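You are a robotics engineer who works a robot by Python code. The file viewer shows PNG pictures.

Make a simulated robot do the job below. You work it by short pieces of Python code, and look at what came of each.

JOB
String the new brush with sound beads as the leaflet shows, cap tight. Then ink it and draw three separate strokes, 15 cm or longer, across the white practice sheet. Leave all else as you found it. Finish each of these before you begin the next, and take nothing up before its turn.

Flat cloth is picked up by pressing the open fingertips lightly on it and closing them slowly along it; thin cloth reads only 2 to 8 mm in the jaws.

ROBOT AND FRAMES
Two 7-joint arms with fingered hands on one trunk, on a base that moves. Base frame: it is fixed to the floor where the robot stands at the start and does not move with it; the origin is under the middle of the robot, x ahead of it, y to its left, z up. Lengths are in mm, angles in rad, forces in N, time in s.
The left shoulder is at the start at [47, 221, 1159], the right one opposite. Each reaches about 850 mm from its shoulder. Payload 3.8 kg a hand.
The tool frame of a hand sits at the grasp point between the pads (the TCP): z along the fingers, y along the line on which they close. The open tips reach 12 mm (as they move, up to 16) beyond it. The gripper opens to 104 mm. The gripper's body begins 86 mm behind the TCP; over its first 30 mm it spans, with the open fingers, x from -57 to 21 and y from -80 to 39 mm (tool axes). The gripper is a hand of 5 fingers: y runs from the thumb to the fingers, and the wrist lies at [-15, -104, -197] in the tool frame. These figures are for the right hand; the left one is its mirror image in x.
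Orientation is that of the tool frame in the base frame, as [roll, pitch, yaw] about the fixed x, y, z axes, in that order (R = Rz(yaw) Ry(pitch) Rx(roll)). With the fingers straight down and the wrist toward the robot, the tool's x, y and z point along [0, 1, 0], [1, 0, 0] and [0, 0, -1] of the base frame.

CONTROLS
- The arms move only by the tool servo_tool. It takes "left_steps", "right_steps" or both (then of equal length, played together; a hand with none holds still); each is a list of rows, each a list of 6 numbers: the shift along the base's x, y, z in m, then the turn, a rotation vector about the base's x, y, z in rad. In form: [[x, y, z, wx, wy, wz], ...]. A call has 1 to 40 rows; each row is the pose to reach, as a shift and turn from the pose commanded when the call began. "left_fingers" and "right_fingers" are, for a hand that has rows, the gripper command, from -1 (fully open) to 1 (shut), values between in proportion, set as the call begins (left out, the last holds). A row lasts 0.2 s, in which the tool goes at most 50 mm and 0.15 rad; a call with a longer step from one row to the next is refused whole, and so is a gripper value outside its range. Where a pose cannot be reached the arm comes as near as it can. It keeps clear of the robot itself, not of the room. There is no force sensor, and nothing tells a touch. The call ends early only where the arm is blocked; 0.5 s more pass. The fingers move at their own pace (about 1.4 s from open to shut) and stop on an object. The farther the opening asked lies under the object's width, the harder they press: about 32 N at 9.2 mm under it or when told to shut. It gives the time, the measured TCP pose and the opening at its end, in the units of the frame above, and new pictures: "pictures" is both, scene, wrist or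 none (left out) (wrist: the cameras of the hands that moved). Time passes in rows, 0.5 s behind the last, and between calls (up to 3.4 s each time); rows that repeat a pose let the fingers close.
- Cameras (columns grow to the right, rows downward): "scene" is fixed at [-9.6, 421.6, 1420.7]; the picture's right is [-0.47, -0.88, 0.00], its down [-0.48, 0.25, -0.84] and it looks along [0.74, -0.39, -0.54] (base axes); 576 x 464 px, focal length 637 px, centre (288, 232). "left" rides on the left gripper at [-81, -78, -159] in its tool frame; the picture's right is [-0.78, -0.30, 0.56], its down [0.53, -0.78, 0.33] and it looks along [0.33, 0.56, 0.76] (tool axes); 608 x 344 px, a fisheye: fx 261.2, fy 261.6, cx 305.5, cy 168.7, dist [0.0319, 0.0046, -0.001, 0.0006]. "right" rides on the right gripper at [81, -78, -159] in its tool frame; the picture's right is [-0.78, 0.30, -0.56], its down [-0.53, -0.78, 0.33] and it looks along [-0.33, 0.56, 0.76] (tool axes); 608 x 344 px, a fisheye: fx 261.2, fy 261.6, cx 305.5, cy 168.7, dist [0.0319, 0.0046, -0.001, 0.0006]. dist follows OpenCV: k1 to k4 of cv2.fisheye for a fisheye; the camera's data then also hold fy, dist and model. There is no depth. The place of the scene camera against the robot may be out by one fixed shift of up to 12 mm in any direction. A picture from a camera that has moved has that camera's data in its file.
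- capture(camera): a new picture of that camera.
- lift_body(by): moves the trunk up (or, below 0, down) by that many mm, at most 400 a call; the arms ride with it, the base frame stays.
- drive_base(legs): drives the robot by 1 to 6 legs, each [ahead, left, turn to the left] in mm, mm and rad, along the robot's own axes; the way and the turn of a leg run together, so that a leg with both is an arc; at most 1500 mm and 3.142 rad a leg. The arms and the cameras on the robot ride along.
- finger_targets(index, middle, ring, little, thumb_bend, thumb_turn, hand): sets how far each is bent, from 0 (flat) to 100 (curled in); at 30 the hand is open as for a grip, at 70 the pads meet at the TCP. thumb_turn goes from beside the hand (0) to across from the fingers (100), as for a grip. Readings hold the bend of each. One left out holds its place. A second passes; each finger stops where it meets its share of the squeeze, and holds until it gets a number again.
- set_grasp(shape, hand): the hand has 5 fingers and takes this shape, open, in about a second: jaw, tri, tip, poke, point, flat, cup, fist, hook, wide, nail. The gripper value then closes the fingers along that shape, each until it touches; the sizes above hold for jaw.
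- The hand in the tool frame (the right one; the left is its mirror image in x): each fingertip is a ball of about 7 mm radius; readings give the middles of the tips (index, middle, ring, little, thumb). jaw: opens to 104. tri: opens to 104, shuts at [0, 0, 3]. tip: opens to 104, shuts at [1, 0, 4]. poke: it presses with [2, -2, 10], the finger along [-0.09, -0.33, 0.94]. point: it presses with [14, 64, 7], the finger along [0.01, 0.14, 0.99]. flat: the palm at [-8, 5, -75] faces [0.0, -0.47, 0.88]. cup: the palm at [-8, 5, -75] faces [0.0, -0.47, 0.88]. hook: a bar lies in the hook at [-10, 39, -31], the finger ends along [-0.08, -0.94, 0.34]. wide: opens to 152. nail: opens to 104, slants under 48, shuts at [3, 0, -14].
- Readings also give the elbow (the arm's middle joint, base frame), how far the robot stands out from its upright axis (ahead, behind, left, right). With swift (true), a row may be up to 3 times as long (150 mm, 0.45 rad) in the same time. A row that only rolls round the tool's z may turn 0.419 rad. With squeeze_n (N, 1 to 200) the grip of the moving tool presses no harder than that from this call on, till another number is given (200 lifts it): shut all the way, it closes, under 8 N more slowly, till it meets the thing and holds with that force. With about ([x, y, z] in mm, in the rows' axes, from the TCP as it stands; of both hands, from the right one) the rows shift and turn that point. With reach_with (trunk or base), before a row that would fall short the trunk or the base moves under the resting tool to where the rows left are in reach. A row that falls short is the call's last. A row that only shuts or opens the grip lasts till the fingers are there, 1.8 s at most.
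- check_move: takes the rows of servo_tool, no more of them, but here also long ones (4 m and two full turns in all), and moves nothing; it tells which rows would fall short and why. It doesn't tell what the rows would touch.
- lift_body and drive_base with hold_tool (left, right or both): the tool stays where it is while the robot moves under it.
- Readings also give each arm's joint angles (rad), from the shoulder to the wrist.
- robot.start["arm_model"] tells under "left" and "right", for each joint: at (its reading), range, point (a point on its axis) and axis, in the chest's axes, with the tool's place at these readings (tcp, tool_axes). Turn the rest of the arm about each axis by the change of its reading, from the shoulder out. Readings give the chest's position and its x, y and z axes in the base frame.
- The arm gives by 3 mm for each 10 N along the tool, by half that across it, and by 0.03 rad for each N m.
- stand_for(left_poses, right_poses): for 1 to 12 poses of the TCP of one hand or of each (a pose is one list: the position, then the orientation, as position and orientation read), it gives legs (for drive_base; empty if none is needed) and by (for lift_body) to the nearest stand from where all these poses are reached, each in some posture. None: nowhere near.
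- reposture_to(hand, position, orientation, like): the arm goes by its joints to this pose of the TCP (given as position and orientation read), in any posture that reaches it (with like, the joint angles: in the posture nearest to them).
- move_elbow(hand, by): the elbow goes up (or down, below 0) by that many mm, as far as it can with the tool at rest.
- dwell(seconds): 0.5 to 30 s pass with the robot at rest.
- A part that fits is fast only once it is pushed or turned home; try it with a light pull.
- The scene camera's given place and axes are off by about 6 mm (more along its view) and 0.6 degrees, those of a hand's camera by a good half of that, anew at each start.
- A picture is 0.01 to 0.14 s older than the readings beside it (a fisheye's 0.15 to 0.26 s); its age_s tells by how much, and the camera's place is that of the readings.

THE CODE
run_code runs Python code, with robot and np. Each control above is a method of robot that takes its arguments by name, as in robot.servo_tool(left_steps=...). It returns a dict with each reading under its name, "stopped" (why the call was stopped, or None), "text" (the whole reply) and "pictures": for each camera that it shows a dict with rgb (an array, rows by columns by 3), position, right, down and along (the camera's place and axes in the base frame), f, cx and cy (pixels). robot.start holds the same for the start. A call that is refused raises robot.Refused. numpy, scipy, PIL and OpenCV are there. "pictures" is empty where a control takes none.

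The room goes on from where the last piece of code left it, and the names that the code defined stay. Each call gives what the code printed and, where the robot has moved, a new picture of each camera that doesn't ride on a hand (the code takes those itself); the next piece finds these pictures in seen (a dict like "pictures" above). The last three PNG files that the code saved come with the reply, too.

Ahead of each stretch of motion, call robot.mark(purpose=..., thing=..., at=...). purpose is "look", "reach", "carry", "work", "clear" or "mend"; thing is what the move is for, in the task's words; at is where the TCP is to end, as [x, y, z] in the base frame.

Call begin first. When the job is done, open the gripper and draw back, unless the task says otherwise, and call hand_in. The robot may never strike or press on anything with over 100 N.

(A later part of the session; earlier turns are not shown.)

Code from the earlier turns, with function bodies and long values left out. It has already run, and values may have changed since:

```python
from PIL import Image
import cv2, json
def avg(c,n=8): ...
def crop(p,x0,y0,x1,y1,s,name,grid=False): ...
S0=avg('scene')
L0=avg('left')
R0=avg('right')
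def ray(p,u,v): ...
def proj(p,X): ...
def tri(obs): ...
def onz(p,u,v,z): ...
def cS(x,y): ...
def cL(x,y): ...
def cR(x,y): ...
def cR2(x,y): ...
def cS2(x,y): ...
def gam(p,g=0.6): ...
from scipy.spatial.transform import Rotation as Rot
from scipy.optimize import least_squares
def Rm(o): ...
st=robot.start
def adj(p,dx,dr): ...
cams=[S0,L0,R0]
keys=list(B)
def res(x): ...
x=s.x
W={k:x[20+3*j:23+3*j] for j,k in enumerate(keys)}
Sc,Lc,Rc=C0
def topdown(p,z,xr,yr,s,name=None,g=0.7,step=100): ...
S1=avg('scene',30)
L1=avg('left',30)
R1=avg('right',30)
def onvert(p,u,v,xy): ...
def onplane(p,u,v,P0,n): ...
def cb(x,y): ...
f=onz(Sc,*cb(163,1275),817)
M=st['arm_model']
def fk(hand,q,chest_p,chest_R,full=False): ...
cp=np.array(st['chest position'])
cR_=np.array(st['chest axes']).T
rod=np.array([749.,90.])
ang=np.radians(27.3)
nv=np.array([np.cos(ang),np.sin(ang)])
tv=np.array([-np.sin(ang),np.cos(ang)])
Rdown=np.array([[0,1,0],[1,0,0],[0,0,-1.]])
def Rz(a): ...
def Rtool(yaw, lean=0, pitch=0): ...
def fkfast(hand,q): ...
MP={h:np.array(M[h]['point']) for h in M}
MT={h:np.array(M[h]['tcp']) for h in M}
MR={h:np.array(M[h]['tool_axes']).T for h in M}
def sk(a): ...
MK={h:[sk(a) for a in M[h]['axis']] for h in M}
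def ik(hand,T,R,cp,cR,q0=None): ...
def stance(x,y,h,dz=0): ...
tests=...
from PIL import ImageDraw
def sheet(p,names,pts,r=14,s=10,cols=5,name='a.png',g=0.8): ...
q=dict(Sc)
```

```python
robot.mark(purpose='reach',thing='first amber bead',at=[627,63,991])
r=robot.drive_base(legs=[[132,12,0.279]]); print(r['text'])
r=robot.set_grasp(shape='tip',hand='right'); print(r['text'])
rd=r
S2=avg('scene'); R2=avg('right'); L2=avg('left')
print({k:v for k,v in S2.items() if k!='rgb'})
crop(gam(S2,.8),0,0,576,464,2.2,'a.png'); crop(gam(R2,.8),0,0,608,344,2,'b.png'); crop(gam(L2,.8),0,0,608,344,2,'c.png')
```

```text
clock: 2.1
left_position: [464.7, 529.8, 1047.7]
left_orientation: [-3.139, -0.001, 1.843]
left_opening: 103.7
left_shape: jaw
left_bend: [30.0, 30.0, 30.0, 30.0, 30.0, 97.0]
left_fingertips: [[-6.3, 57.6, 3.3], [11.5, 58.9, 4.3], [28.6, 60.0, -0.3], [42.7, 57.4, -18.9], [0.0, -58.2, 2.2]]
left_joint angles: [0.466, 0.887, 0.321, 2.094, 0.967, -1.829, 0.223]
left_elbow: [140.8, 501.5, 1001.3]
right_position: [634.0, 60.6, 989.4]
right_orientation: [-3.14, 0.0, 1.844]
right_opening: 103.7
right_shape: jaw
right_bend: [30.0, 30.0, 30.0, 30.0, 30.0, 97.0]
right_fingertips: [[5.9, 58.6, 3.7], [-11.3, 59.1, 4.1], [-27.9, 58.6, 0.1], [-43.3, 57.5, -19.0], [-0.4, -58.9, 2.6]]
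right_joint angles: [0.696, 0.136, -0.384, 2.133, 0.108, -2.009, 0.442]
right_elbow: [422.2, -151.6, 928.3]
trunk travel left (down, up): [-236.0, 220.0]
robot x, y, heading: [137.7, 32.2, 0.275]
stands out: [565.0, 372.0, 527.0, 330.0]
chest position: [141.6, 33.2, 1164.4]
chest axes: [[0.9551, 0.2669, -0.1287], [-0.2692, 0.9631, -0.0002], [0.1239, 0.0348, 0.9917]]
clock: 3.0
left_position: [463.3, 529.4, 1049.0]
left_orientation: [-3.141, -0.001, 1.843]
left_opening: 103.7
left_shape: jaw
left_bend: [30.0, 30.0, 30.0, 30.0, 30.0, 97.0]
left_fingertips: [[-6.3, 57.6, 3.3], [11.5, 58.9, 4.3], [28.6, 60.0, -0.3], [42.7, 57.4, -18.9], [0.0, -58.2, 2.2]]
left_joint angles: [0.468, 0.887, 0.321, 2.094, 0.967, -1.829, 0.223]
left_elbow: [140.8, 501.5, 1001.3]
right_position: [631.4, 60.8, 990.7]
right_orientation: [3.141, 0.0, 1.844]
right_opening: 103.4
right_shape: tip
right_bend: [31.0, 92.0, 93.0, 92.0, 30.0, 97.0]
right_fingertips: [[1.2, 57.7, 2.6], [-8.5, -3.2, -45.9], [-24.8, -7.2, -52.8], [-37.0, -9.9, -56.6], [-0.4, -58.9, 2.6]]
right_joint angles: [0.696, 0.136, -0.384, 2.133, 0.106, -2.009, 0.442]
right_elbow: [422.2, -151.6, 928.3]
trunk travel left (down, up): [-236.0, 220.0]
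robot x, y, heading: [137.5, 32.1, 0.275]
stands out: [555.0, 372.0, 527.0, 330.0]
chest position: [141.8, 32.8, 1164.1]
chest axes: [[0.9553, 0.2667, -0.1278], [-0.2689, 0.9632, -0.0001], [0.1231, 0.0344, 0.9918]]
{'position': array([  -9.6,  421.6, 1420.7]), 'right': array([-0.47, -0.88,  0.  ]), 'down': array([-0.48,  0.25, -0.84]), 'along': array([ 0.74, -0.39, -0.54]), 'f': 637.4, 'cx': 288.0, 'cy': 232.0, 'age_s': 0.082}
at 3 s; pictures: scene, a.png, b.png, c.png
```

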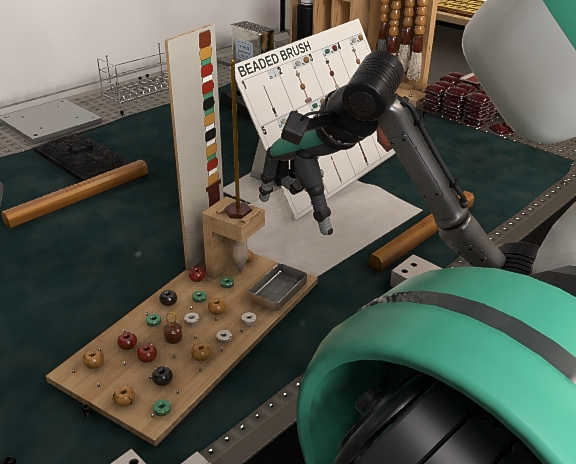

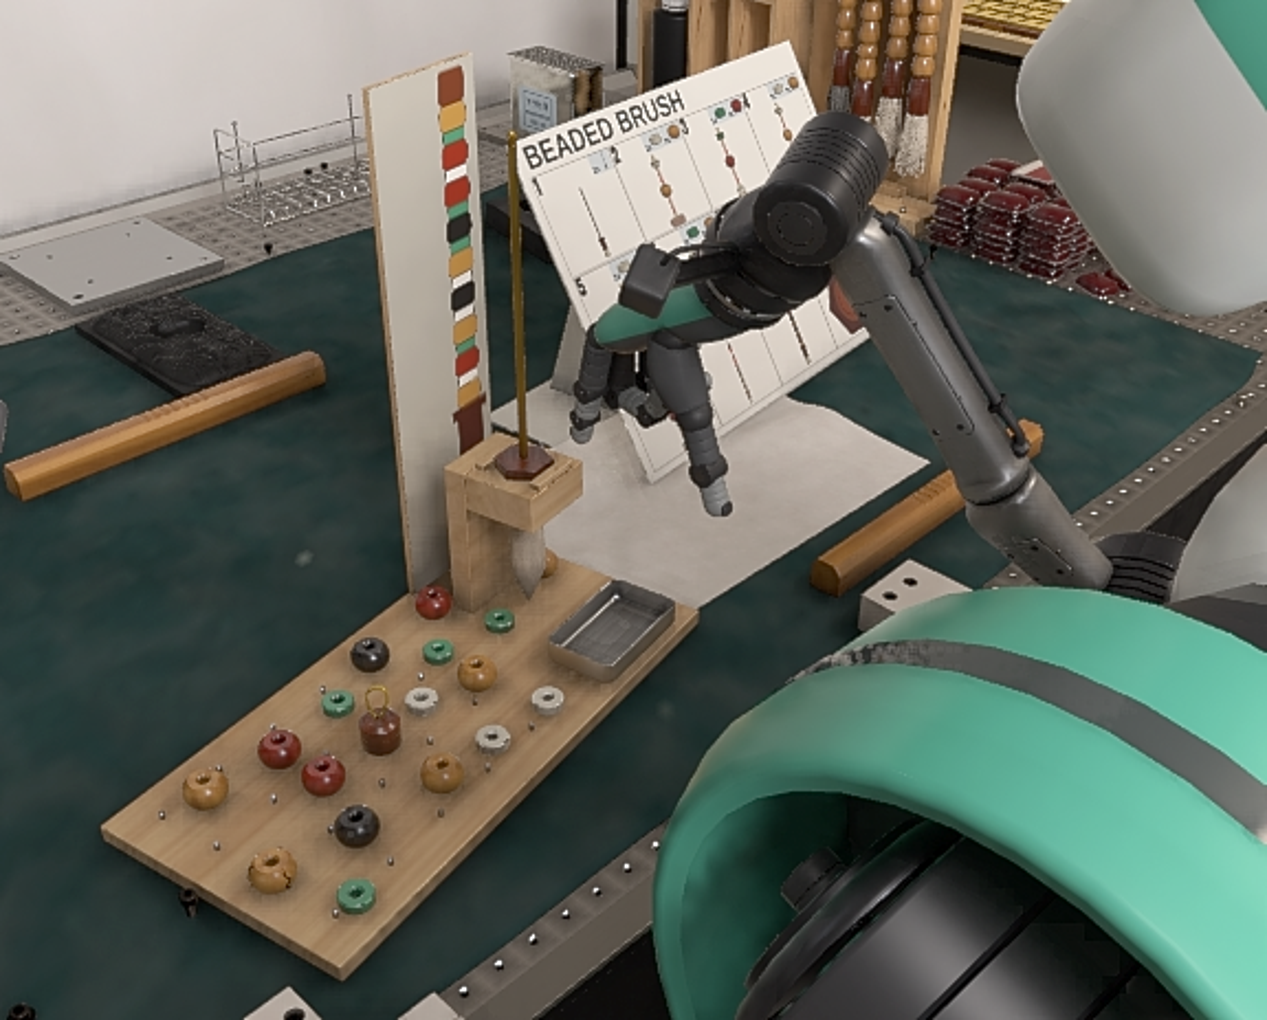

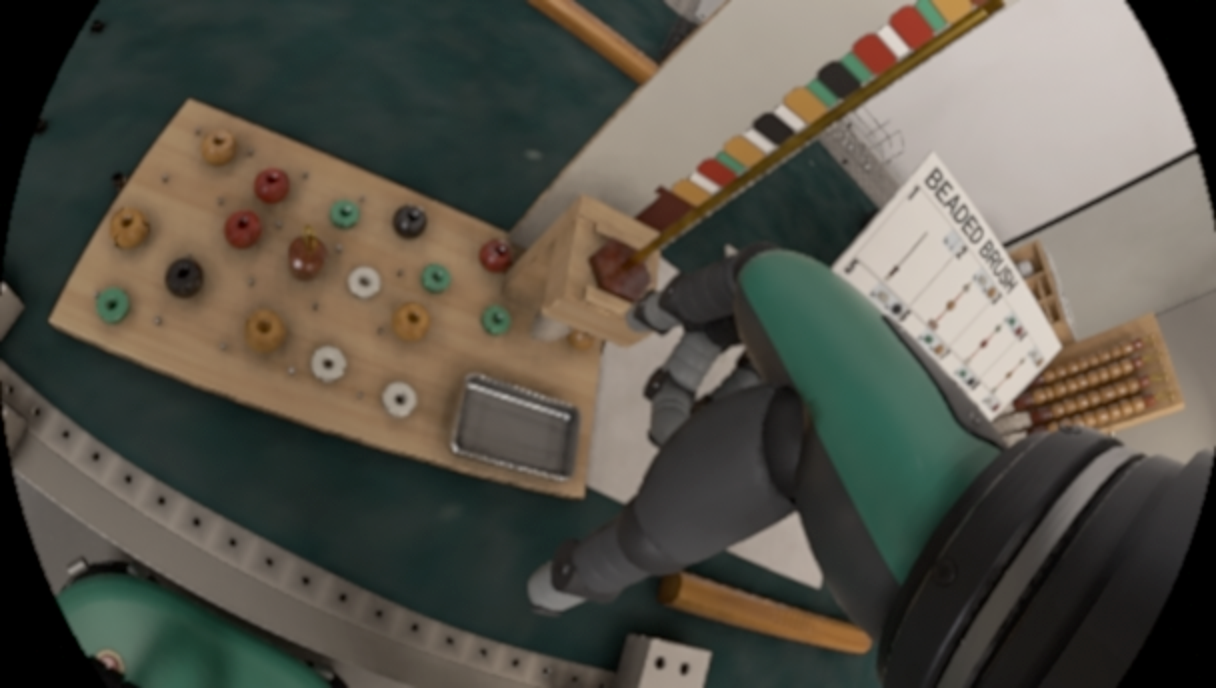

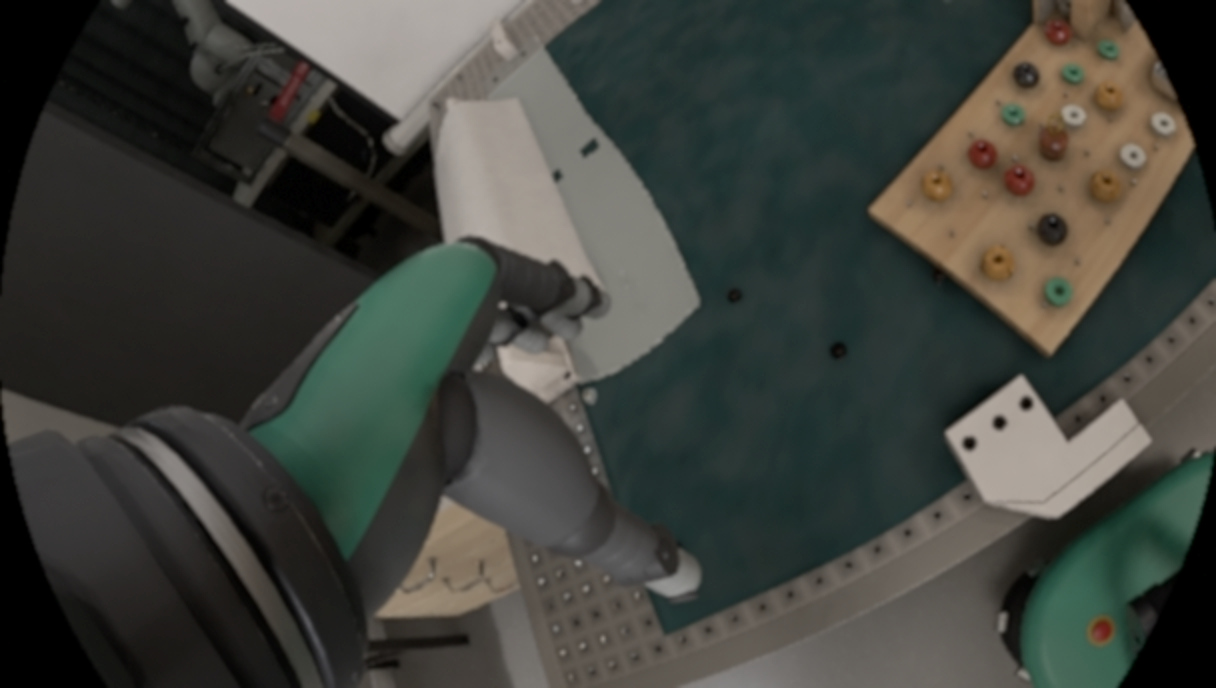

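```python
print(onz(L2,295,198,808))
crop(gam(L2),240,130,370,230,8,'a.png',True)
crop(gam(S2,.5),0,110,170,235,7,'b.png',True)
crop(gam(S2,.55),240,40,420,250,6,'c.png',True)
```

```text
[588.45 706.22 808.  ]
at 3 s; pictures: a.png, b.png, c.png
```

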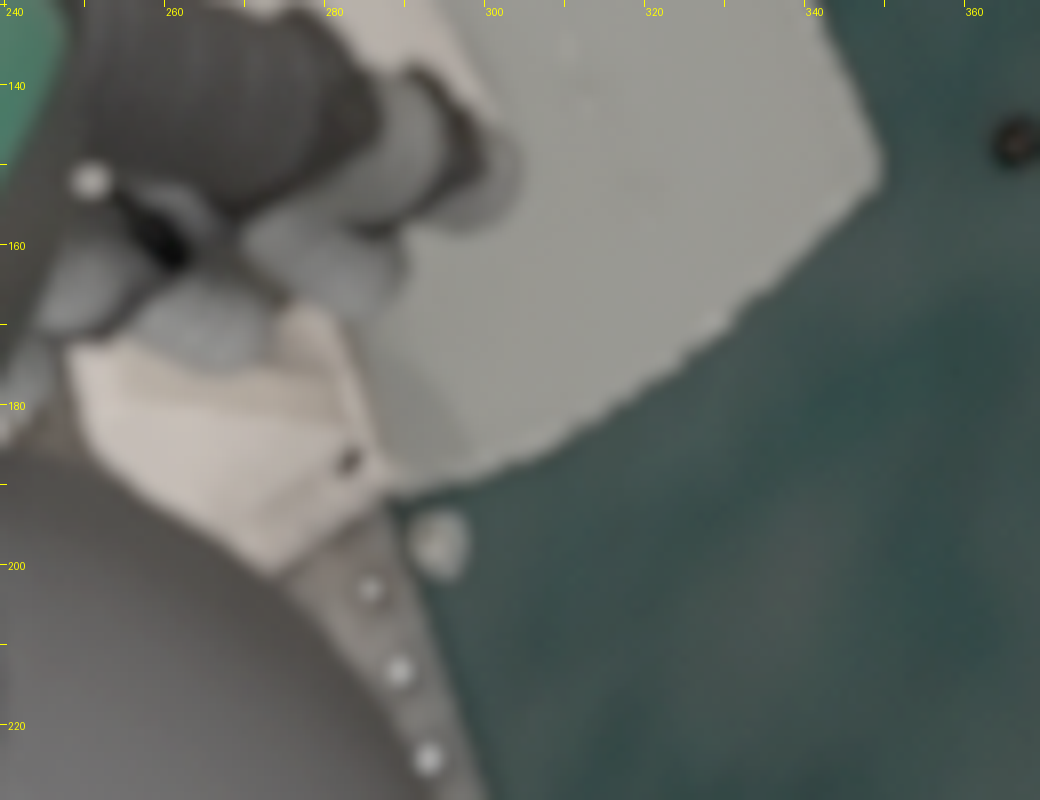

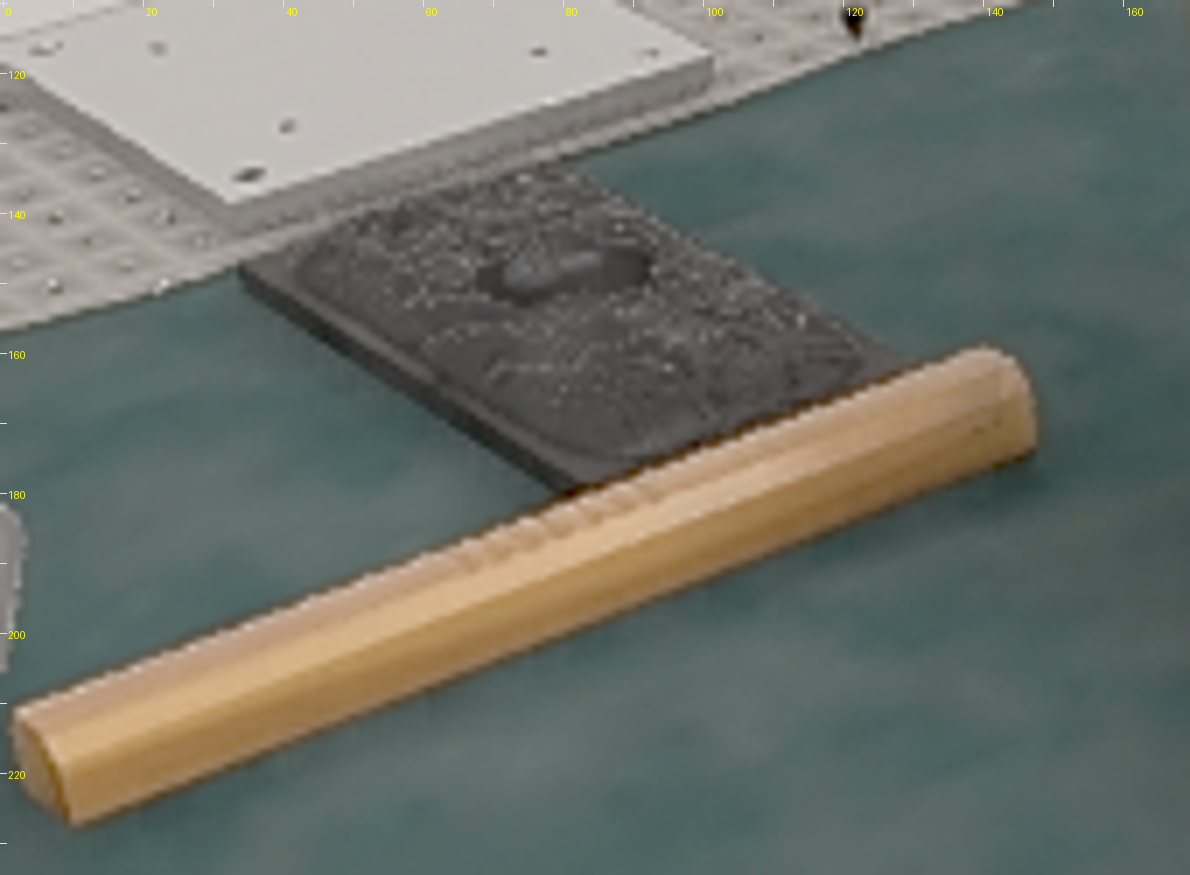

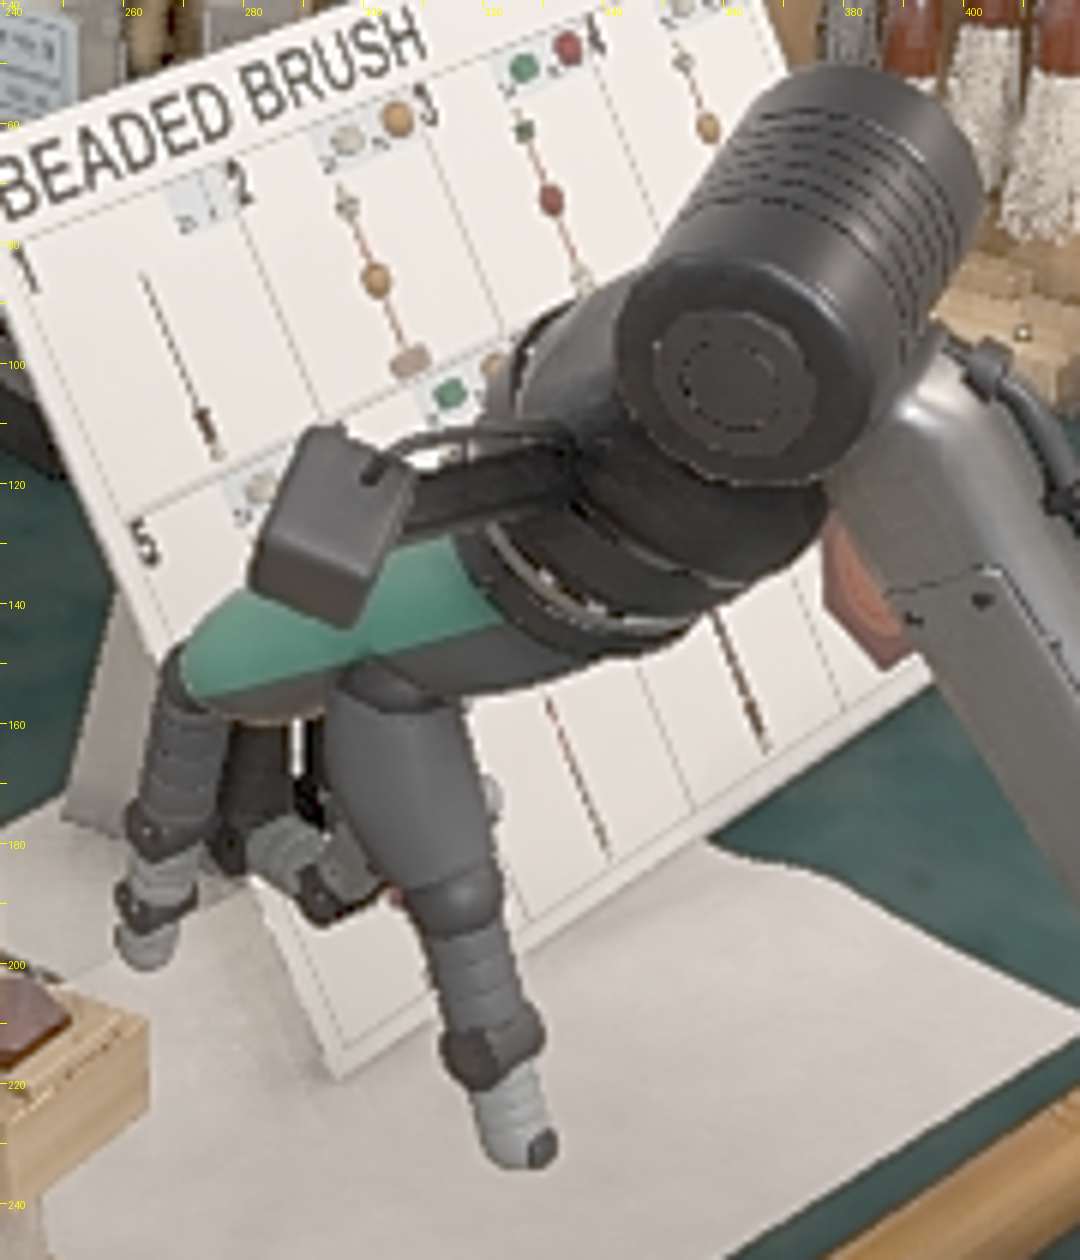

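```python
n3=np.array([*nv,0]); t3=np.array([*tv,0]); z3=np.array([0,0,1.]); rod3=np.array([*rod,0])
def planeview(p,P0,e1,e2,r1,r2,s,g=0.8,tick=10):
    a=np.arange(r1[0],r1[1],1/s); b=np.arange(r2[1],r2[0],-1/s)
    A,Bb=np.meshgrid(a,b); P3=np.array(P0)+A[...,None]*e1+Bb[...,None]*e2
    uv=proj(p,P3).astype(np.float32)
    im=np.ascontiguousarray(cv2.remap(gam(p,g)['rgb'],uv[...,0],uv[...,1],cv2.INTER_CUBIC))
    for y in range(int(np.ceil(r2[0]/tick)*tick),int(r2[1]),tick):
        r=int((r2[1]-y)*s); cv2.line(im,(0,r),(8,r),(255,255,0),1); cv2.putText(im,str(y),(10,r+4),0,.35,(255,255,0))
    for x in range(int(np.ceil(r1[0]/tick)*tick),int(r1[1]),tick):
        c=int((x-r1[0])*s); cv2.line(im,(c,0),(c,8),(255,255,0),1); cv2.putText(im,str(x),(c-8,20),0,.35,(255,255,0))
    return im
Sc['rgb']=S1['rgb']
a=planeview(Sc,rod3+80*n3,-t3,z3,(-50,70),(890,1200),4)
d=rod3-Sc['position']; d[2]=0; d/=np.linalg.norm(d); e1=np.array([d[1],-d[0],0])
b=planeview(Sc,rod3,e1,z3,(-50,50),(890,1200),4)
Image.fromarray(np.hstack([a,b])).save('a.png')
# bead outlines face-on to the scene camera
ims=[]
for k in ['r2','k1','g1','w2','cap']:
    d=W[k]-Sc['position']; d/=np.linalg.norm(d); e1=np.cross(d,z3); e1/=np.linalg.norm(e1); e2=np.cross(e1,d)
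    print(k,np.degrees(np.arcsin(-d[2])))
    ims.append(planeview(Sc,W[k],e1,e2,(-16,16),(-16,30),9,tick=5))
Image.fromarray(np.hstack(ims)).save('b.png')
crop(gam(R2),440,0,520,50,14,'c.png',True)
```

```text
r2 42.44569186401253
k1 44.596974028540096
g1 47.19527927298855
w2 41.89288439841165
cap 41.113528758309464
at 3 s; pictures: a.png, b.png, c.png
```

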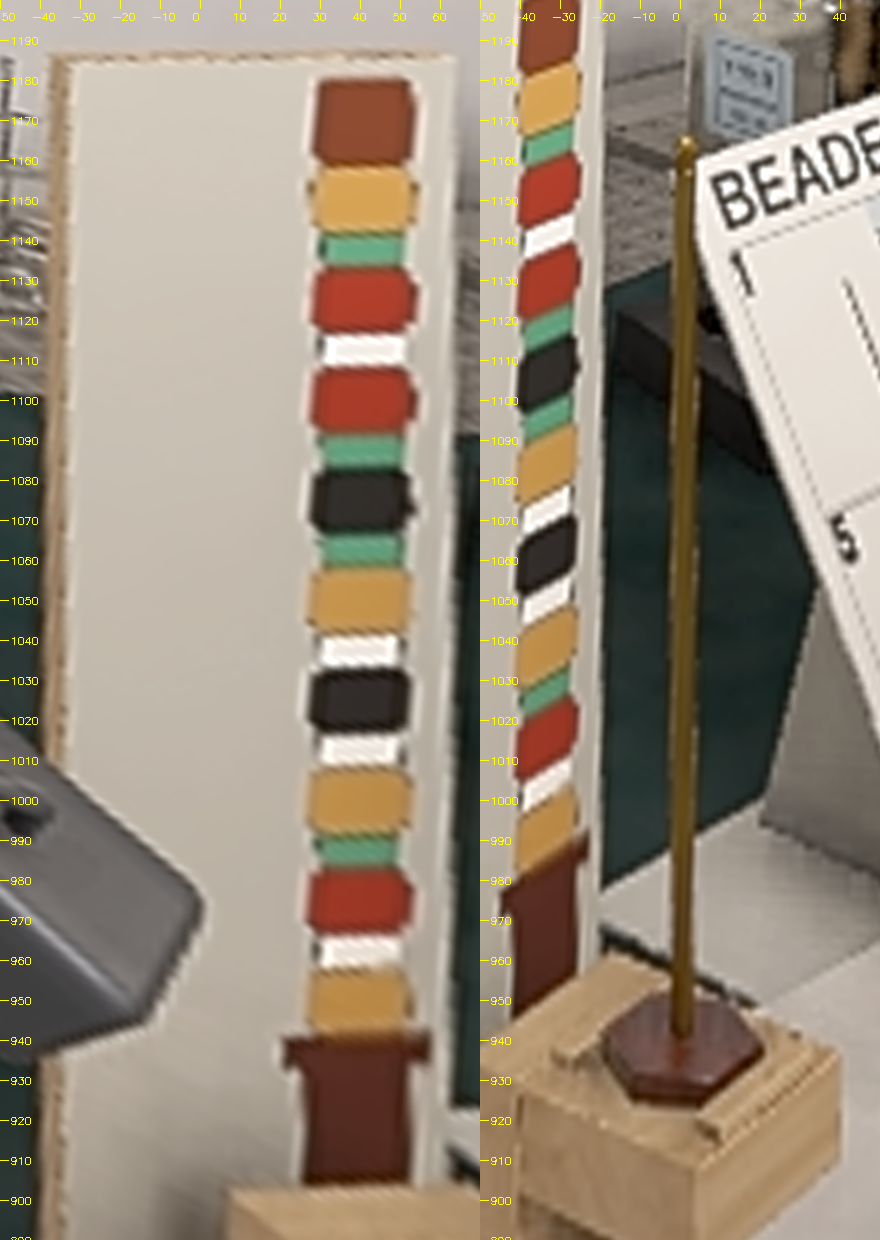

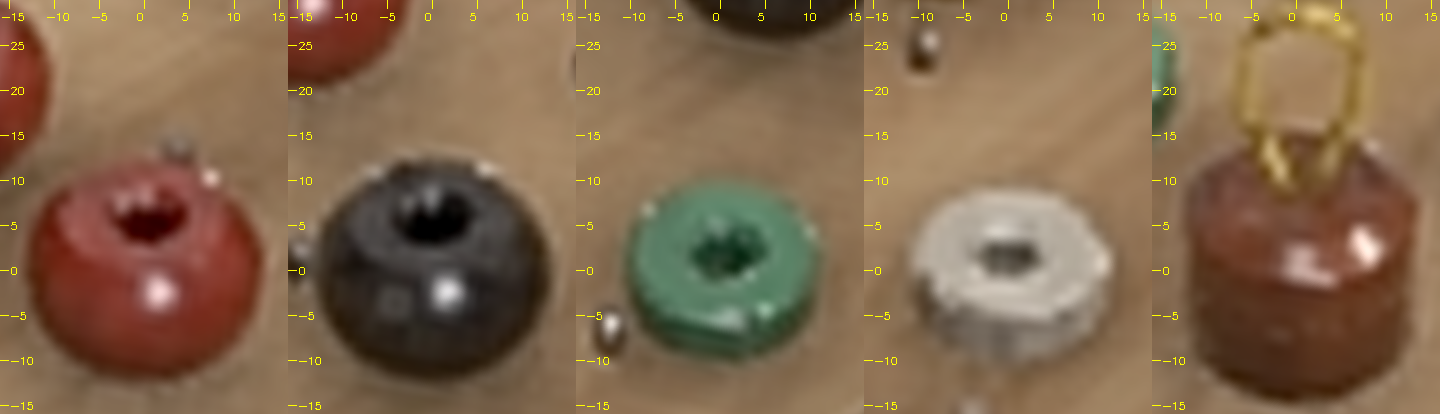

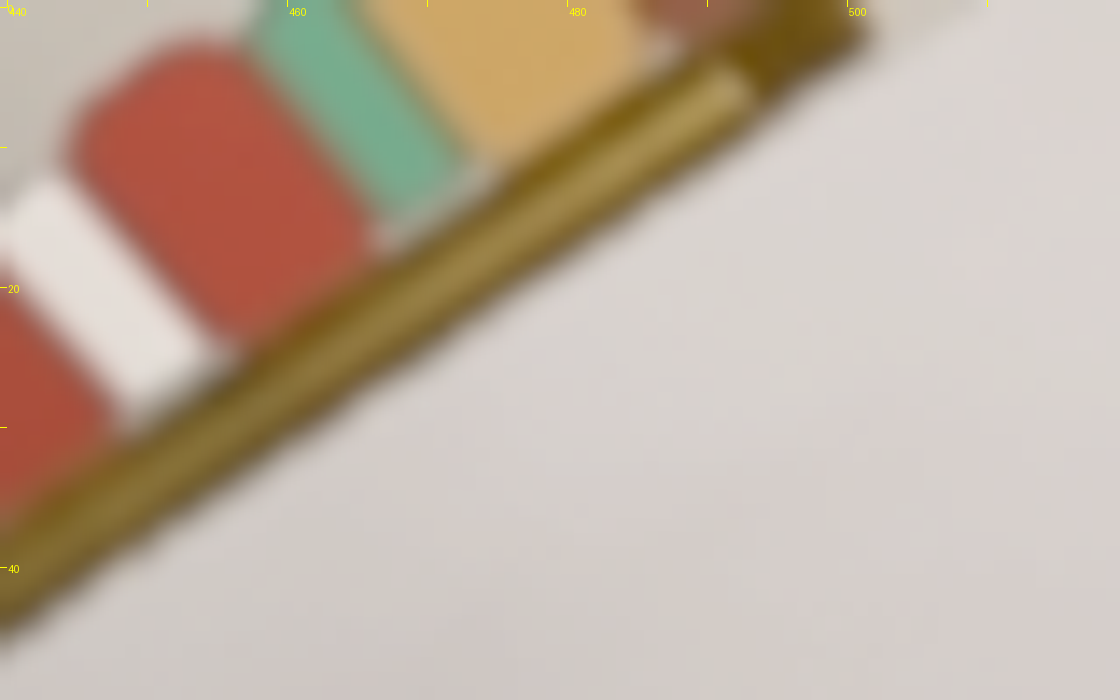

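```python
from scipy.ndimage import map_coordinates, gaussian_filter
from scipy.optimize import minimize
PROF={'round':[(13*np.sqrt(1-(z/11.5)**2),z) for z in np.linspace(-8.5,8.5,11)],
      'disc':[(9.7,-4),(10.5,-3.2),(10.5,3.2),(9.7,4)],
      'cap':[(12.3,-9.5),(12.3,7.5),(7,12.5)]}
def kind(k): return 'cap' if k=='cap' else ('round' if k[0] in 'ork' else 'disc')
def outline(p,X,k,R=np.eye(3),n=60):
    a=np.linspace(0,2*np.pi,48,endpoint=False)
    P3=np.concatenate([np.stack([r*np.cos(a),r*np.sin(a),np.full_like(a,z)],1) for r,z in PROF[kind(k)]])@R.T+X
    uv=proj(p,P3); h=cv2.convexHull(uv.astype(np.float32))[:,0].astype(float)
    h=np.vstack([h,h[:1]]); s=np.r_[0,np.cumsum(np.linalg.norm(np.diff(h,axis=0),axis=1))]
    ss=np.linspace(0,s[-1],n,endpoint=False); q=np.stack([np.interp(ss,s,h[:,0]),np.interp(ss,s,h[:,1])],1)
    tg=np.roll(q,-1,0)-np.roll(q,1,0); nr=np.stack([tg[:,1],-tg[:,0]],1); nr/=np.linalg.norm(nr,axis=1)[:,None]
    if np.mean(np.sum(nr*(q-q.mean(0)),1))<0: nr=-nr
    return q,nr
def fmap(p,k):
    I=p['rgb'].astype(float)+4; c=k[0]
    if c in 'rc': F=np.log(I[...,0]/I[...,1])
    elif c=='g': F=-np.log(I[...,0]/I[...,1])
    elif c=='o': F=np.log(I[...,0]/I[...,2])
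    elif c=='w': F=-np.log(I[...,0]/I[...,2])
    else: F=-np.sqrt(I[...,0])/6
    return gaussian_filter(F,0.5)
def fitbead(p,X,k,rng=5,R=np.eye(3),mask=None):
    q,nr=outline(p,X,k,R); F=fmap(p,k)
    if mask is not None: q,nr=q[mask(q,nr)],nr[mask(q,nr)]
    def sc(d):
        a=q+d-1.2*nr; b=q+d+1.2*nr
        g=map_coordinates(F,[a[:,1],a[:,0]],order=1,mode='nearest')-map_coordinates(F,[b[:,1],b[:,0]],order=1,mode='nearest')
        return -np.mean(np.sign(g)*np.sqrt(np.abs(g)+.01))
    G=[np.array([a,b]) for a in np.arange(-rng,rng+.1,1) for b in np.arange(-rng,rng+.1,1)]
    d0=min(G,key=sc); s=minimize(sc,d0,method='Nelder-Mead',options={'xatol':.02,'fatol':1e-4,'initial_simplex':[d0,d0+[.5,0],d0+[0,.5]]})
    return proj(p,X)+s.x,-s.fun
def campose(p): return np.array(p['position'],float),np.stack([p['right'],p['down'],p['along']],1)
def ortho(R):
    U,_,V=np.linalg.svd(R); return U@V
NOM={}
for h,p in [('left',L0),('right',R0)]:
    R=Rm(st[h+'_orientation']); T=np.array(st[h+'_position']); c,C=campose(p); NOM[h]=(R.T@(c-T),ortho(R.T@C)); print(h,NOM[h][0])
def toolpose(p,h):
    c,C=campose(p); R=ortho(C)@NOM[h][1].T; return c-R@NOM[h][0],R
def withpose(p,c,C):
    q=dict(p); q['position']=c; q['right'],q['down'],q['along']=C.T; return q
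def rv(v): return Rot.from_rotvec(np.asarray(v)/1000).as_matrix()
CAL={'scene':x[0:6].copy(),'left':np.zeros(6),'right':np.zeros(6)}
for h,i in [('left',1),('right',2)]:
    T,R=toolpose(cams[i],h); CAL[h]=np.r_[R.T@x[6*i:6*i+3],R.T@x[6*i+3:6*i+6]]
def cal(p,h,cv=None,dv=np.zeros(6),pre=None):
    cv=CAL[h] if cv is None else cv
    if h=='scene':
        c,C=campose(p); return withpose(p,c+cv[:3],rv(cv[3:])@ortho(C))
    T,R=toolpose(p,h); T=T+dv[:3]; R=rv(dv[3:])@R
    if pre is not None: Z=Rz(pre[2]/1000); T=Z@T+[pre[0],pre[1],0]; R=Z@R
    return withpose(p,T+R@(NOM[h][0]+cv[:3]),R@rv(cv[3:])@NOM[h][1])
VIEWS=[]; OBS=[]; beads=keys[:18]
def addview(p,h,names,pre=False,rng=5,show=None,minsc=0.2):
    q=cal(p,h); VIEWS.append(dict(p=p,h=h,pre=pre)); vi=len(VIEWS)-1; out=[]
    im=cv2.resize(gam(p,.8)['rgb'],None,fx=4,fy=4,interpolation=cv2.INTER_CUBIC)
    for k in names:
        u0=proj(q,W[k]); o,_=outline(q,W[k],k)
        if o[:,0].min()<3 or o[:,1].min()<3 or o[:,0].max()>p['rgb'].shape[1]-4 or o[:,1].max()>p['rgb'].shape[0]-4: continue
        if h!='scene' and np.linalg.norm(o-[305,169],axis=1).max()>298: continue
        uv,s=fitbead(q,W[k],k,rng)
        if s<minsc: continue
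        OBS.append((vi,k,uv[0],uv[1],0.3)); out.append(f'{k}{np.round(uv-u0,1)}')
        cv2.polylines(im,[np.int32(((o+uv-u0)+.5)*4*16-8)],True,(0,255,255),1,cv2.LINE_AA,4)
    print(vi,' '.join(out))
    if show:
        U=np.array([o[2:4] for o in OBS if o[0]==vi]); a=np.maximum(U.min(0)-25,0).astype(int)*4; b=(U.max(0)+25).astype(int)*4
        Image.fromarray(im[a[1]:b[1],a[0]:b[0]]).save(show)
    return vi
addview(S2,'scene',[k for k in beads if k!='o4'],show='a.png')
addview(L1,'left',[k for k in beads if k!='o4'],pre=True)
addview(R1,'right',[k for k in beads if k not in('oX','o1','g1')],pre=True)
addview(R2,'right',[k for k in beads if k!='o4'],show='b.png',rng=7)
addview(L2,'left',[k for k in beads if k!='o4'],show='c.png',rng=7)
```

```text
left [ -80.88  -78.11 -155.35]
right [  81.85  -77.2  -158.47]
0 o1[-0.5 -0.1] oX[0.  0.2] o2[-0.4  0.1] o3[-0.3  0.1] r1[-0.1 -0.3] r2[-0.1 -0.1] r3[-0.1 -0.4] k1[0.1 0.1] k2[-0.1 -0.1] g1[ 0.3 -0.2] g2[-0.1 -0.3] g3[ 0.2 -0.2] g4[-0.1 -0.2] w1[ 0.3 -0.1] w2[0.5 0.1] w3[0.2 0.1] cap[ 0.4 -0.6]
1 o1[0.1 0.4] oX[-0.1  0.3] o2[-0.2  0.5] o3[0.1 0.8] r1[0.1 0.2] r2[-0.3 -0. ] r3[ 0.2 -0.3] k1[-0.2  0.5] k2[0.1 0.4] g1[-0.2 -0.1] g2[0.2 0.2] g3[0.1 0. ] g4[-0.4 -0.1] w1[-0.1 -0.2] w2[ 0. -0.] w3[-0.1 -0. ] cap[-0.  -0.5]
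2 o2[0.2 0.1] o3[0.2 0.2] o4[-0.7  0.4] r2[0.1 0.1] r3[-0.  -0.1] k1[0.2 0.4] g2[0.  0.2] g3[-0.   0.3] g4[0.2 0.1] w1[-0.1 -0.4] w2[-0.2 -0.1] w3[-0.2 -0.1] cap[ 0.  -0.4]
3 o1[-1.1 -1.4] oX[-1.6 -0.6] o2[-1.1 -1. ] o3[-1.1 -0.7] r1[-1.1 -0.8] r2[-1. -1.] r3[-0.7 -0.6] k1[-1.3 -0.6] k2[-1.  -0.7] g1[-1.6 -1.1] g2[-1.  -1.1] g3[-1.1 -0.6] g4[-0.7 -0.6] w1[-1.2 -1.1] w2[-1.7 -0.6] w3[-1.3 -0.5] cap[-1.2 -1.4]
4 o1[-0.  1.] oX[0.2 1.3] o2[-0.2  1. ] o3[0.1 1.3] r1[0.4 1.1] r2[0.3 0.8] r3[0.8 0.3] k1[0.  1.2] k2[0.3 1.1] g1[0.3 0.9] g2[0.4 0.6] g3[0.7 0.6] g4[0.6 0.3] w1[0.7 0.3] w2[0.7 0.6] cap[0.9 0.1]
at 3 s; pictures: a.png, b.png, c.png
```

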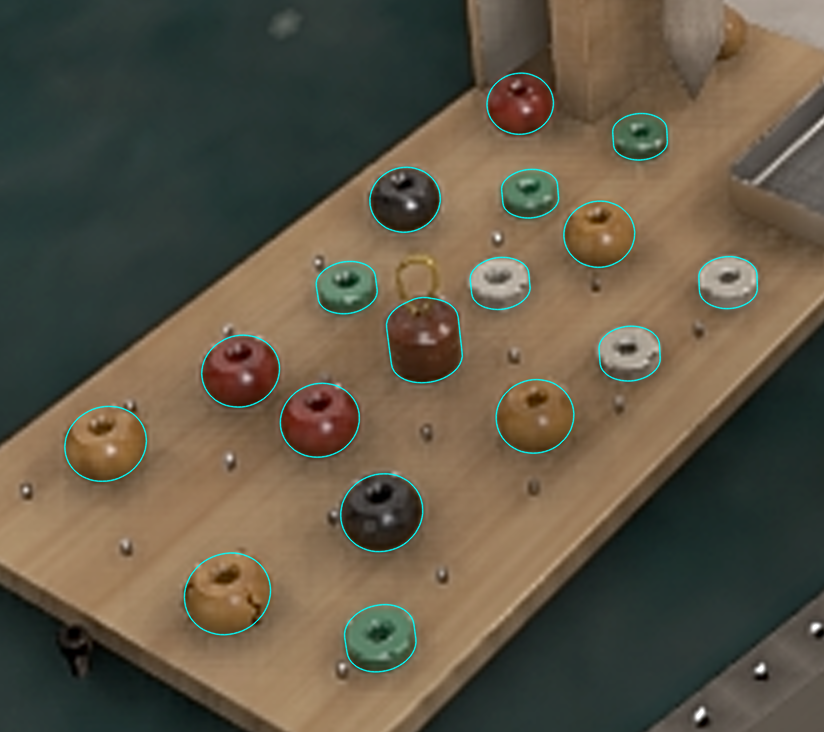

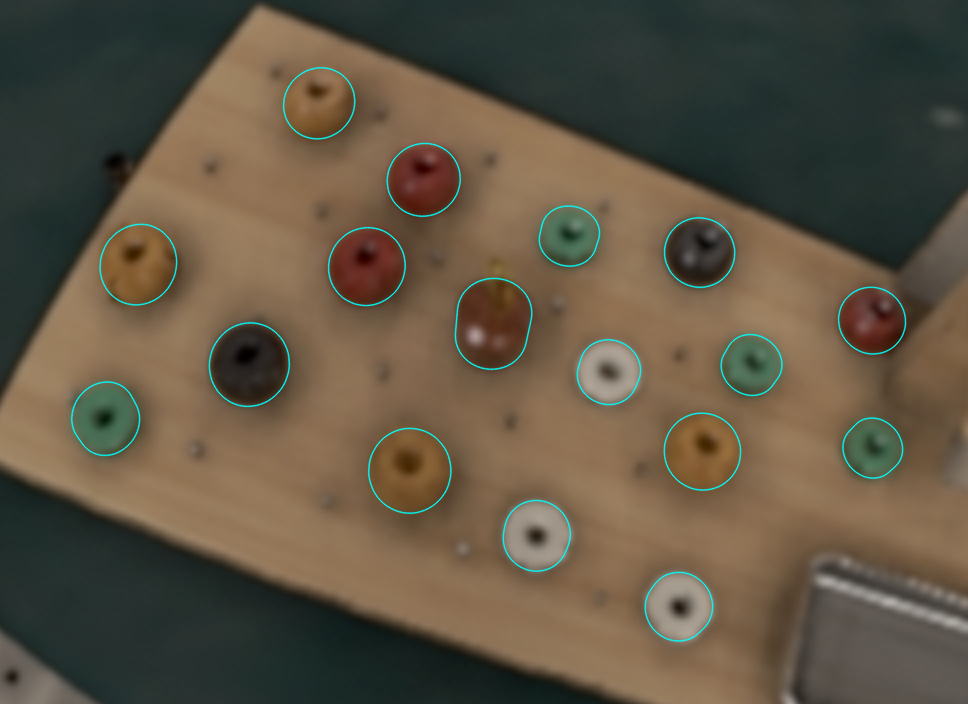

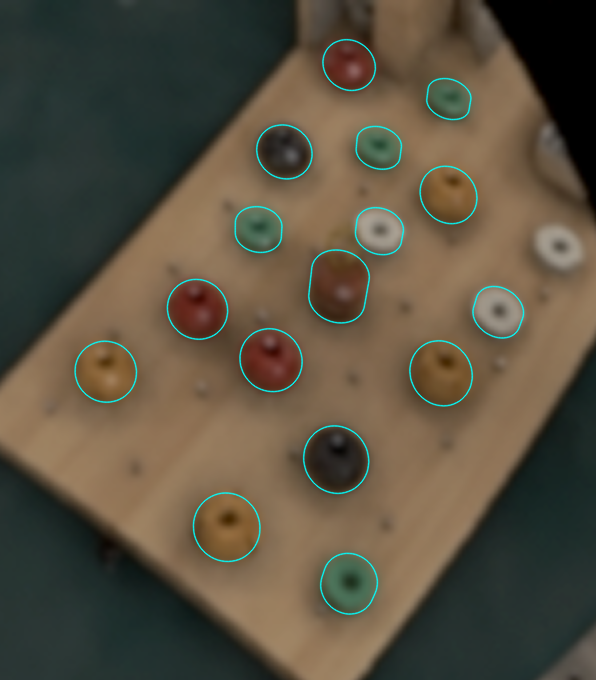

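```python
for h,p,r_ in [('left',L2,rd),('right',R2,rd),('left',L0,st),('right',R0,st)]:
    R=Rm(r_[h+'_orientation']); T=np.array(r_[h+'_position']); c,C=campose(p); print(h,R.T@(c-T),Rot.from_matrix(ortho(R.T@C)@NOM[h][1].T).as_rotvec()*1000)
NOM['left']=(np.array([-81,-78,-159.]),NOM['left'][1]); NOM['right']=(np.array([81,-78,-159.]),NOM['right'][1])
OBS.append((0,'o4',*cS(1033,57)[1:],1.0))
OBS.append((3,'o4',290.5,168.5,1.0))
# fingertips in the hand cameras (tool frame) and in the scene camera
TIPO=[('right',[6,59,3],315.5,156),('right',[-11,59,4],330,166),('right',[-28,60,0],347,174),('right',[0,-59.5,2.3],274,294.5)]
SCO=[(2,[6,59,3],428.5,212.5),(2,[-11,59,4],438.3,210.3),(2,[-28,60,0],448.5,205),(2,[0,-59.5,2.3],494.8,255.8),(1,[0,-59,2.3],76.5,384.5),
     (3,[1.2,58,2.6],240+146/6-.5,40+941/6-.5),(3,[0,-59.5,2.3],240+517/6-.5,40+1130/6-.5)]
ZB=817.3; PRE=np.zeros(3); HH={'round':8.5,'disc':4,'cap':9.5}
EXTRA={}
def BA(verbose=True):
    global ZB,PRE
    nV=len(VIEWS); ex=list(EXTRA)
    x0=np.concatenate([CAL['scene'],CAL['left'],CAL['right'],PRE,[ZB]]+[v.get('dv',np.zeros(6)) for v in VIEWS]+[W[k][:2] for k in beads]+[EXTRA[k] for k in ex])
    o1=22; o2=o1+6*nV; o3=o2+2*len(beads)
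    byv=[[o for o in OBS if o[0]==i] for i in range(nV)]
    def un(x):
        cv={'scene':x[:6],'left':x[6:12],'right':x[12:18]}
        Wd={k:np.r_[x[o2+2*j:o2+2*j+2],x[21]+HH[kind(k)]] for j,k in enumerate(beads)}
        Wd.update({k:x[o3+3*j:o3+3*j+3] for j,k in enumerate(ex)})
        return cv,Wd
    def res(x,det=False):
        cv,Wd=un(x); r=[x[:3]/8,x[3:6]/7,x[6:9]/2.2,x[9:12]/4,x[12:15]/2.2,x[15:18]/4,x[18:21]/[2,2,2]]; D=[]
        for i,v in enumerate(VIEWS):
            dv=x[o1+6*i:o1+6*i+6]; r.append(dv/[.8,.8,.8,1.5,1.5,1.5])
            if not byv[i]: D.append(0); continue
            q=cal(v['p'],v['h'],cv[v['h']],dv,x[18:21] if v['pre'] else None)
            e=proj(q,np.array([Wd[o[1]] for o in byv[i]]))-np.array([o[2:4] for o in byv[i]]); D.append(np.sqrt(np.mean(e**2)))
            r.append((e/np.array([o[4] for o in byv[i]])[:,None]).ravel())
        for h,X,u,v in TIPO:
            q=withpose(R0,NOM[h][0]+cv[h][:3],rv(cv[h][3:])@NOM[h][1]); r.append((proj(q,X)-[u,v])/1.0)
        q=cal(S0,'scene',cv['scene'])
        for vi,X,u,v in SCO:
            V=VIEWS[vi]; T,R=toolpose(V['p'],V['h']); dv=x[o1+6*vi:o1+6*vi+6]; Xw=T+dv[:3]+rv(dv[3:])@R@np.array(X,float)
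            if V['pre']: Xw=Rz(x[20]/1000)@Xw+[x[18],x[19],0]
            r.append((proj(q,Xw)-[u,v])/1.0)
        return D if det else np.concatenate(r)
    s=least_squares(res,x0,loss='soft_l1',f_scale=2,max_nfev=25); xx=s.x; cv,Wd=un(xx)
    for h in cv: CAL[h]=cv[h].copy()
    PRE=xx[18:21].copy(); ZB=xx[21]
    for i,v in enumerate(VIEWS): v['dv']=xx[o1+6*i:o1+6*i+6].copy()
    for k in beads: W[k]=Wd[k]
    for k in ex: EXTRA[k]=Wd[k].copy()
    if verbose:
        print('cost',s.cost,'rms',np.array(res(xx,True)),'\nCAL',CAL,'PRE',PRE,'ZB',ZB)
        print('dv',np.array([v['dv'] for v in VIEWS[1:]]))
BA()
Sc=cal(S2,'scene')
pins=[onz(Sc,*cS(*q)[1:],ZB+2.5) for q in [(293,700),(422,592),(543,492),(757,313),(552,662),(669,555),(779,459),(880,370),(563,852),(688,734),(802,623),(910,520),(1008,427),(298,523),(420,432),(534,344)]]
pins.append(onz(Sc,161.5/2.2,815/2.2,ZB+2.5))
print(np.array([[(q[:2]-rod)@nv,(q[:2]-rod)@tv] for q in pins]).round(0).tolist())
for k in beads: print(k,W[k],end=' | ')
```

```text
left [ -81.03  -78.2  -158.33] [ 1.99 -2.32  0.09]
right [  82.09  -77.54 -158.95] [-0.57  3.24  1.27]
left [ -80.88  -78.11 -155.35] [0. 0. 0.]
right [  81.85  -77.2  -158.47] [0. 0. 0.]
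cost 43.27186115972061 rms [0.16 0.19 0.23 0.28 0.24] 
CAL {'scene': array([ 3.05, -4.24,  4.16, -6.74,  4.47, -7.38]), 'left': array([ 0.53, -3.32, -1.13, -0.34,  3.98, -4.85]), 'right': array([0.85, 1.04, 0.51, 1.32, 1.43, 1.33])} PRE [-0.65  0.69 -0.37] ZB 817.4271537658796
dv [[-0.26 -0.07  0.21  0.06  0.15 -0.13]
 [ 0.16  0.18  0.2   0.85 -0.15 -0.7 ]
 [ 0.08 -0.37 -0.57 -0.86  0.43  0.31]
 [-0.01  0.3   0.09  0.45 -0.21  0.58]]
[[1.0, 294.0], [3.0, 249.0], [4.0, 203.0], [8.0, 111.0], [-43.0, 247.0], [-41.0, 201.0], [-40.0, 155.0], [-39.0, 110.0], [-90.0, 291.0], [-89.0, 246.0], [-87.0, 200.0], [-86.0, 153.0], [-84.0, 108.0], [50.0, 249.0], [50.0, 205.0], [51.0, 159.0], [47.0, 296.0]]
o1 [658.24 347.09 825.93] | oX [575.42 330.   825.93] | o2 [604.77 216.38 825.93] | o3 [682.87 160.03 825.93] | o4 [778.23  67.01 825.93] | r1 [671.53 297.7  825.93] | r2 [636.3  281.08 825.93] | r3 [771.2  156.45 825.93] | k1 [586.12 276.7  825.93] | k2 [734.92 216.77 825.93] | g1 [540.23 293.46 821.43] | g2 [702.14 250.59 821.43] | g3 [722.17 172.34 821.43] | g4 [735.62 121.07 821.43] | w1 [679.33 201.32 821.43] | w2 [623.2  174.86 821.43] | w3 [641.41 128.06 821.43] | cap [657.5  237.19 826.93] |
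at 3 s; pictures: none, as the robot has not moved
```

```python
from scipy.spatial.transform import Slerp
from scipy.interpolate import CubicSpline, PchipInterpolator
pins.append(np.r_[rod+6*nv+157*tv,ZB+2.5]); PINS=np.array(pins)
CMD={}
for h,p in [('left',L2),('right',R2)]:
    T,R=toolpose(p,h); T2=np.array(rd[h+'_position']); CMD[h]=[(T+T2)/2,Rtool(15.7)]
LOG=[]
def path(h,wps,v=45,w=0.13,blend=40,ease=2,vend=None):
    """wps: list of (T,R); corners rounded; returns list of poses, one a row"""
    P=[CMD[h][0]]+[np.array(a,float) for a,b in wps]; Rs=[CMD[h][1]]+[b for a,b in wps]
    L=[max(np.linalg.norm(P[i+1]-P[i]),Rot.from_matrix(Rs[i+1]@Rs[i].T).magnitude()*v/w,1e-3) for i in range(len(wps))]
    s=np.r_[0,np.cumsum(L)]; ds=.25; ss=np.linspace(0,s[-1],int(s[-1]/ds)+2)
    sl=Slerp(s,Rot.from_matrix(np.array(Rs))); Pd=np.stack([np.interp(ss,s,np.array(P)[:,j]) for j in range(3)],1); Q=sl(ss).as_quat()
    for i in range(1,len(Q)):
        if Q[i]@Q[i-1]<0: Q[i]*=-1
    def at(x): return np.array([np.interp(x,ss,D[:,j]) for j in range(7)])
    D=np.hstack([Pd,Q]); E=D.copy(); bl=np.broadcast_to(blend,(max(len(wps)-1,1),))
    for i in range(1,len(wps)):
        b=min(bl[i-1],L[i-1]/2 if i>1 else L[0]*.7,L[i]/2 if i<len(wps)-1 else L[i]*.7)
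        if b<=0: continue
        A,C,Bq=at(s[i]-b),at(s[i]),at(s[i]+b); m=np.abs(ss-s[i])<b; t=((ss[m]-s[i]+b)/(2*b))[:,None]
        E[m]=(1-t)**2*A+2*t*(1-t)*C+t**2*Bq
    RR=Rot.from_quat(E[:,3:]); d=np.maximum(np.linalg.norm(np.diff(E[:,:3],axis=0),axis=1),(RR[1:]*RR[:-1].inv()).magnitude()*v/w)
    c=np.r_[0,np.cumsum(d)]; tot=c[-1]
    n=1
    while True:
        i=np.arange(n); sp=np.minimum(1,np.minimum((i+1)/(ease+1),(n-i)/(ease+1)))
        if sp.sum()*v>=tot: break
        n+=1
    cc=np.cumsum(sp)/sp.sum()*tot; out=[]
    for x_ in cc:
        e=np.array([np.interp(x_,c,E[:,j]) for j in range(7)]); out.append((e[:3],Rot.from_quat(e[3:]).as_matrix()))
    out[-1]=(P[-1],Rs[-1]); return out
def rows(h,poses):
    T0,R0_=CMD[h]; return [[*map(float,(T-T0)/1000),*map(float,Rot.from_matrix(R@R0_.T).as_rotvec())] for T,R in poses]
def gv(op): return float(np.clip(1-2*op/104,-1,1))
def play(h,poses,op=None,sq=None,quiet=False,**kw):
    global rd
    a={h+'_steps':rows(h,poses)}
    if op is not None: a[h+'_fingers']=gv(op)
    if sq is not None: a['squeeze_n']=sq
    r=robot.servo_tool(**a,**kw); rd=r
    CMD[h]=[poses[-1][0].copy(),poses[-1][1].copy()]
    T=np.array(r[h+'_position']); R=Rm(r[h+'_orientation']); e=T-CMD[h][0]; er=Rot.from_matrix(R@CMD[h][1].T).as_rotvec()*1000
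    LOG.append((h,CMD[h][0].copy(),CMD[h][1].copy(),T,R,r))
    if not quiet or r['stopped']: print(f"t={r['clock']} rows={len(poses)} pos={T} err={e} rot={er} open={r[h+'_opening']} tips={r[h+'_fingertips'][0]},{r[h+'_fingertips'][4]} stopped={r['stopped']}")
    if r['stopped']: print(r['text']); raise RuntimeError('stopped')
    return r
def check(h,poses):
    return robot.check_move(**{h+'_steps':rows(h,poses)})['text']
left=set(beads)
def clearance(k,yaw,op):
    e=np.array([np.cos(np.radians(yaw)),np.sin(np.radians(yaw)),0]); c=W[k].copy(); c[2]=ZB+8
    sph=[(c+sg*e*(op/2+7+hh*.5)+[0,0,hh],7.5+hh*.1) for sg in(1,-1) for hh in(0,8,16,24)]
    cb_=min([np.linalg.norm(q-W[j])-r-(13 if kind(j)!='disc' else 10.5)-(3 if j=='cap' else 0) for j in left if j!=k for q,r in sph])
    d=(W[k][:2]-W[k][:2]); cp_=min([np.linalg.norm(c+sg*e*(o/2+7)-q)-7-2 for q in PINS for sg in(1,-1) for o in(op,op-5,op-11)])
    return cb_,cp_
order=['o2','w2','r2','g1','o3','w3','k1','w1','o1','g3','k2','g2','r1']
for k in order:
    op=37 if kind(k)=='round' else 32
    print(k,' '.join(f'{y}:%.0f/%.0f'%clearance(k,y,op) for y in range(0,111,10))); left.discard(k)
left=set(beads)
```

```text
o2 0:7/3 10:4/7 20:2/11 30:3/13 40:6/9 50:10/6 60:15/4 70:15/1 80:10/-2 90:6/-2 100:3/1 110:1/4
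w2 0:14/4 10:17/8 20:18/10 30:18/13 40:19/12 50:18/10 60:17/7 70:17/3 80:14/-0 90:11/-2 100:8/-1 110:7/1
r2 0:-2/2 10:-6/5 20:-9/9 30:-9/11 40:-6/7 50:-2/4 60:2/2 70:7/3 80:7/-0 90:2/-1 100:-1/1 110:-4/5
g1 0:5/10 10:9/12 20:9/14 30:5/13 40:3/10 50:3/8 60:5/6 70:8/4 80:12/1 90:16/-1 100:20/-2 110:17/-3
o3 0:1/2 10:-1/6 20:-2/9 30:-0/11 40:3/8 50:6/6 60:7/6 70:4/8 80:0/11 90:-2/13 100:-2/10 110:0/7
w3 0:45/11 10:46/14 20:44/17 30:42/20 40:39/19 50:36/17 60:35/16 70:35/15 80:37/12 90:40/9 100:44/5 110:49/2
k1 0:31/2 10:33/-1 20:33/-1 30:32/0 40:27/-2 50:22/-3 60:17/-2 70:13/-0 80:8/2 90:5/5 100:4/8 110:5/10
w1 0:11/2 10:9/6 20:9/9 30:11/12 40:14/9 50:13/6 60:11/4 70:9/3 80:5/1 90:0/1 100:-4/3 110:-7/6
o1 0:30/5 10:30/8 20:30/11 30:30/14 40:26/10 50:21/8 60:16/7 70:11/5 80:7/1 90:4/-2 100:2/-3 110:2/-1
g3 0:6/12 10:10/14 20:14/17 30:12/20 40:8/23 50:4/21 60:1/18 70:-1/15 80:-0/12 90:2/9 100:5/6 110:9/2
k2 0:17/17 10:21/13 20:26/9 30:30/6 40:34/5 50:33/7 60:29/9 70:25/13 80:20/13 90:16/10 100:12/7 110:8/7
g2 0:-1/-2 10:-3/-3 20:-4/-3 30:-2/-1 40:1/-2 50:5/-2 60:9/1 70:14/5 80:18/8 90:16/12 100:12/13 110:9/15
r1 0:38/-2 10:33/1 20:28/4 30:23/8 40:18/4 50:13/1 60:10/-2 70:7/-3 80:7/0 90:9/4 100:12/8 110:16/11
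at 3 s; pictures: none, as the robot has not moved
```

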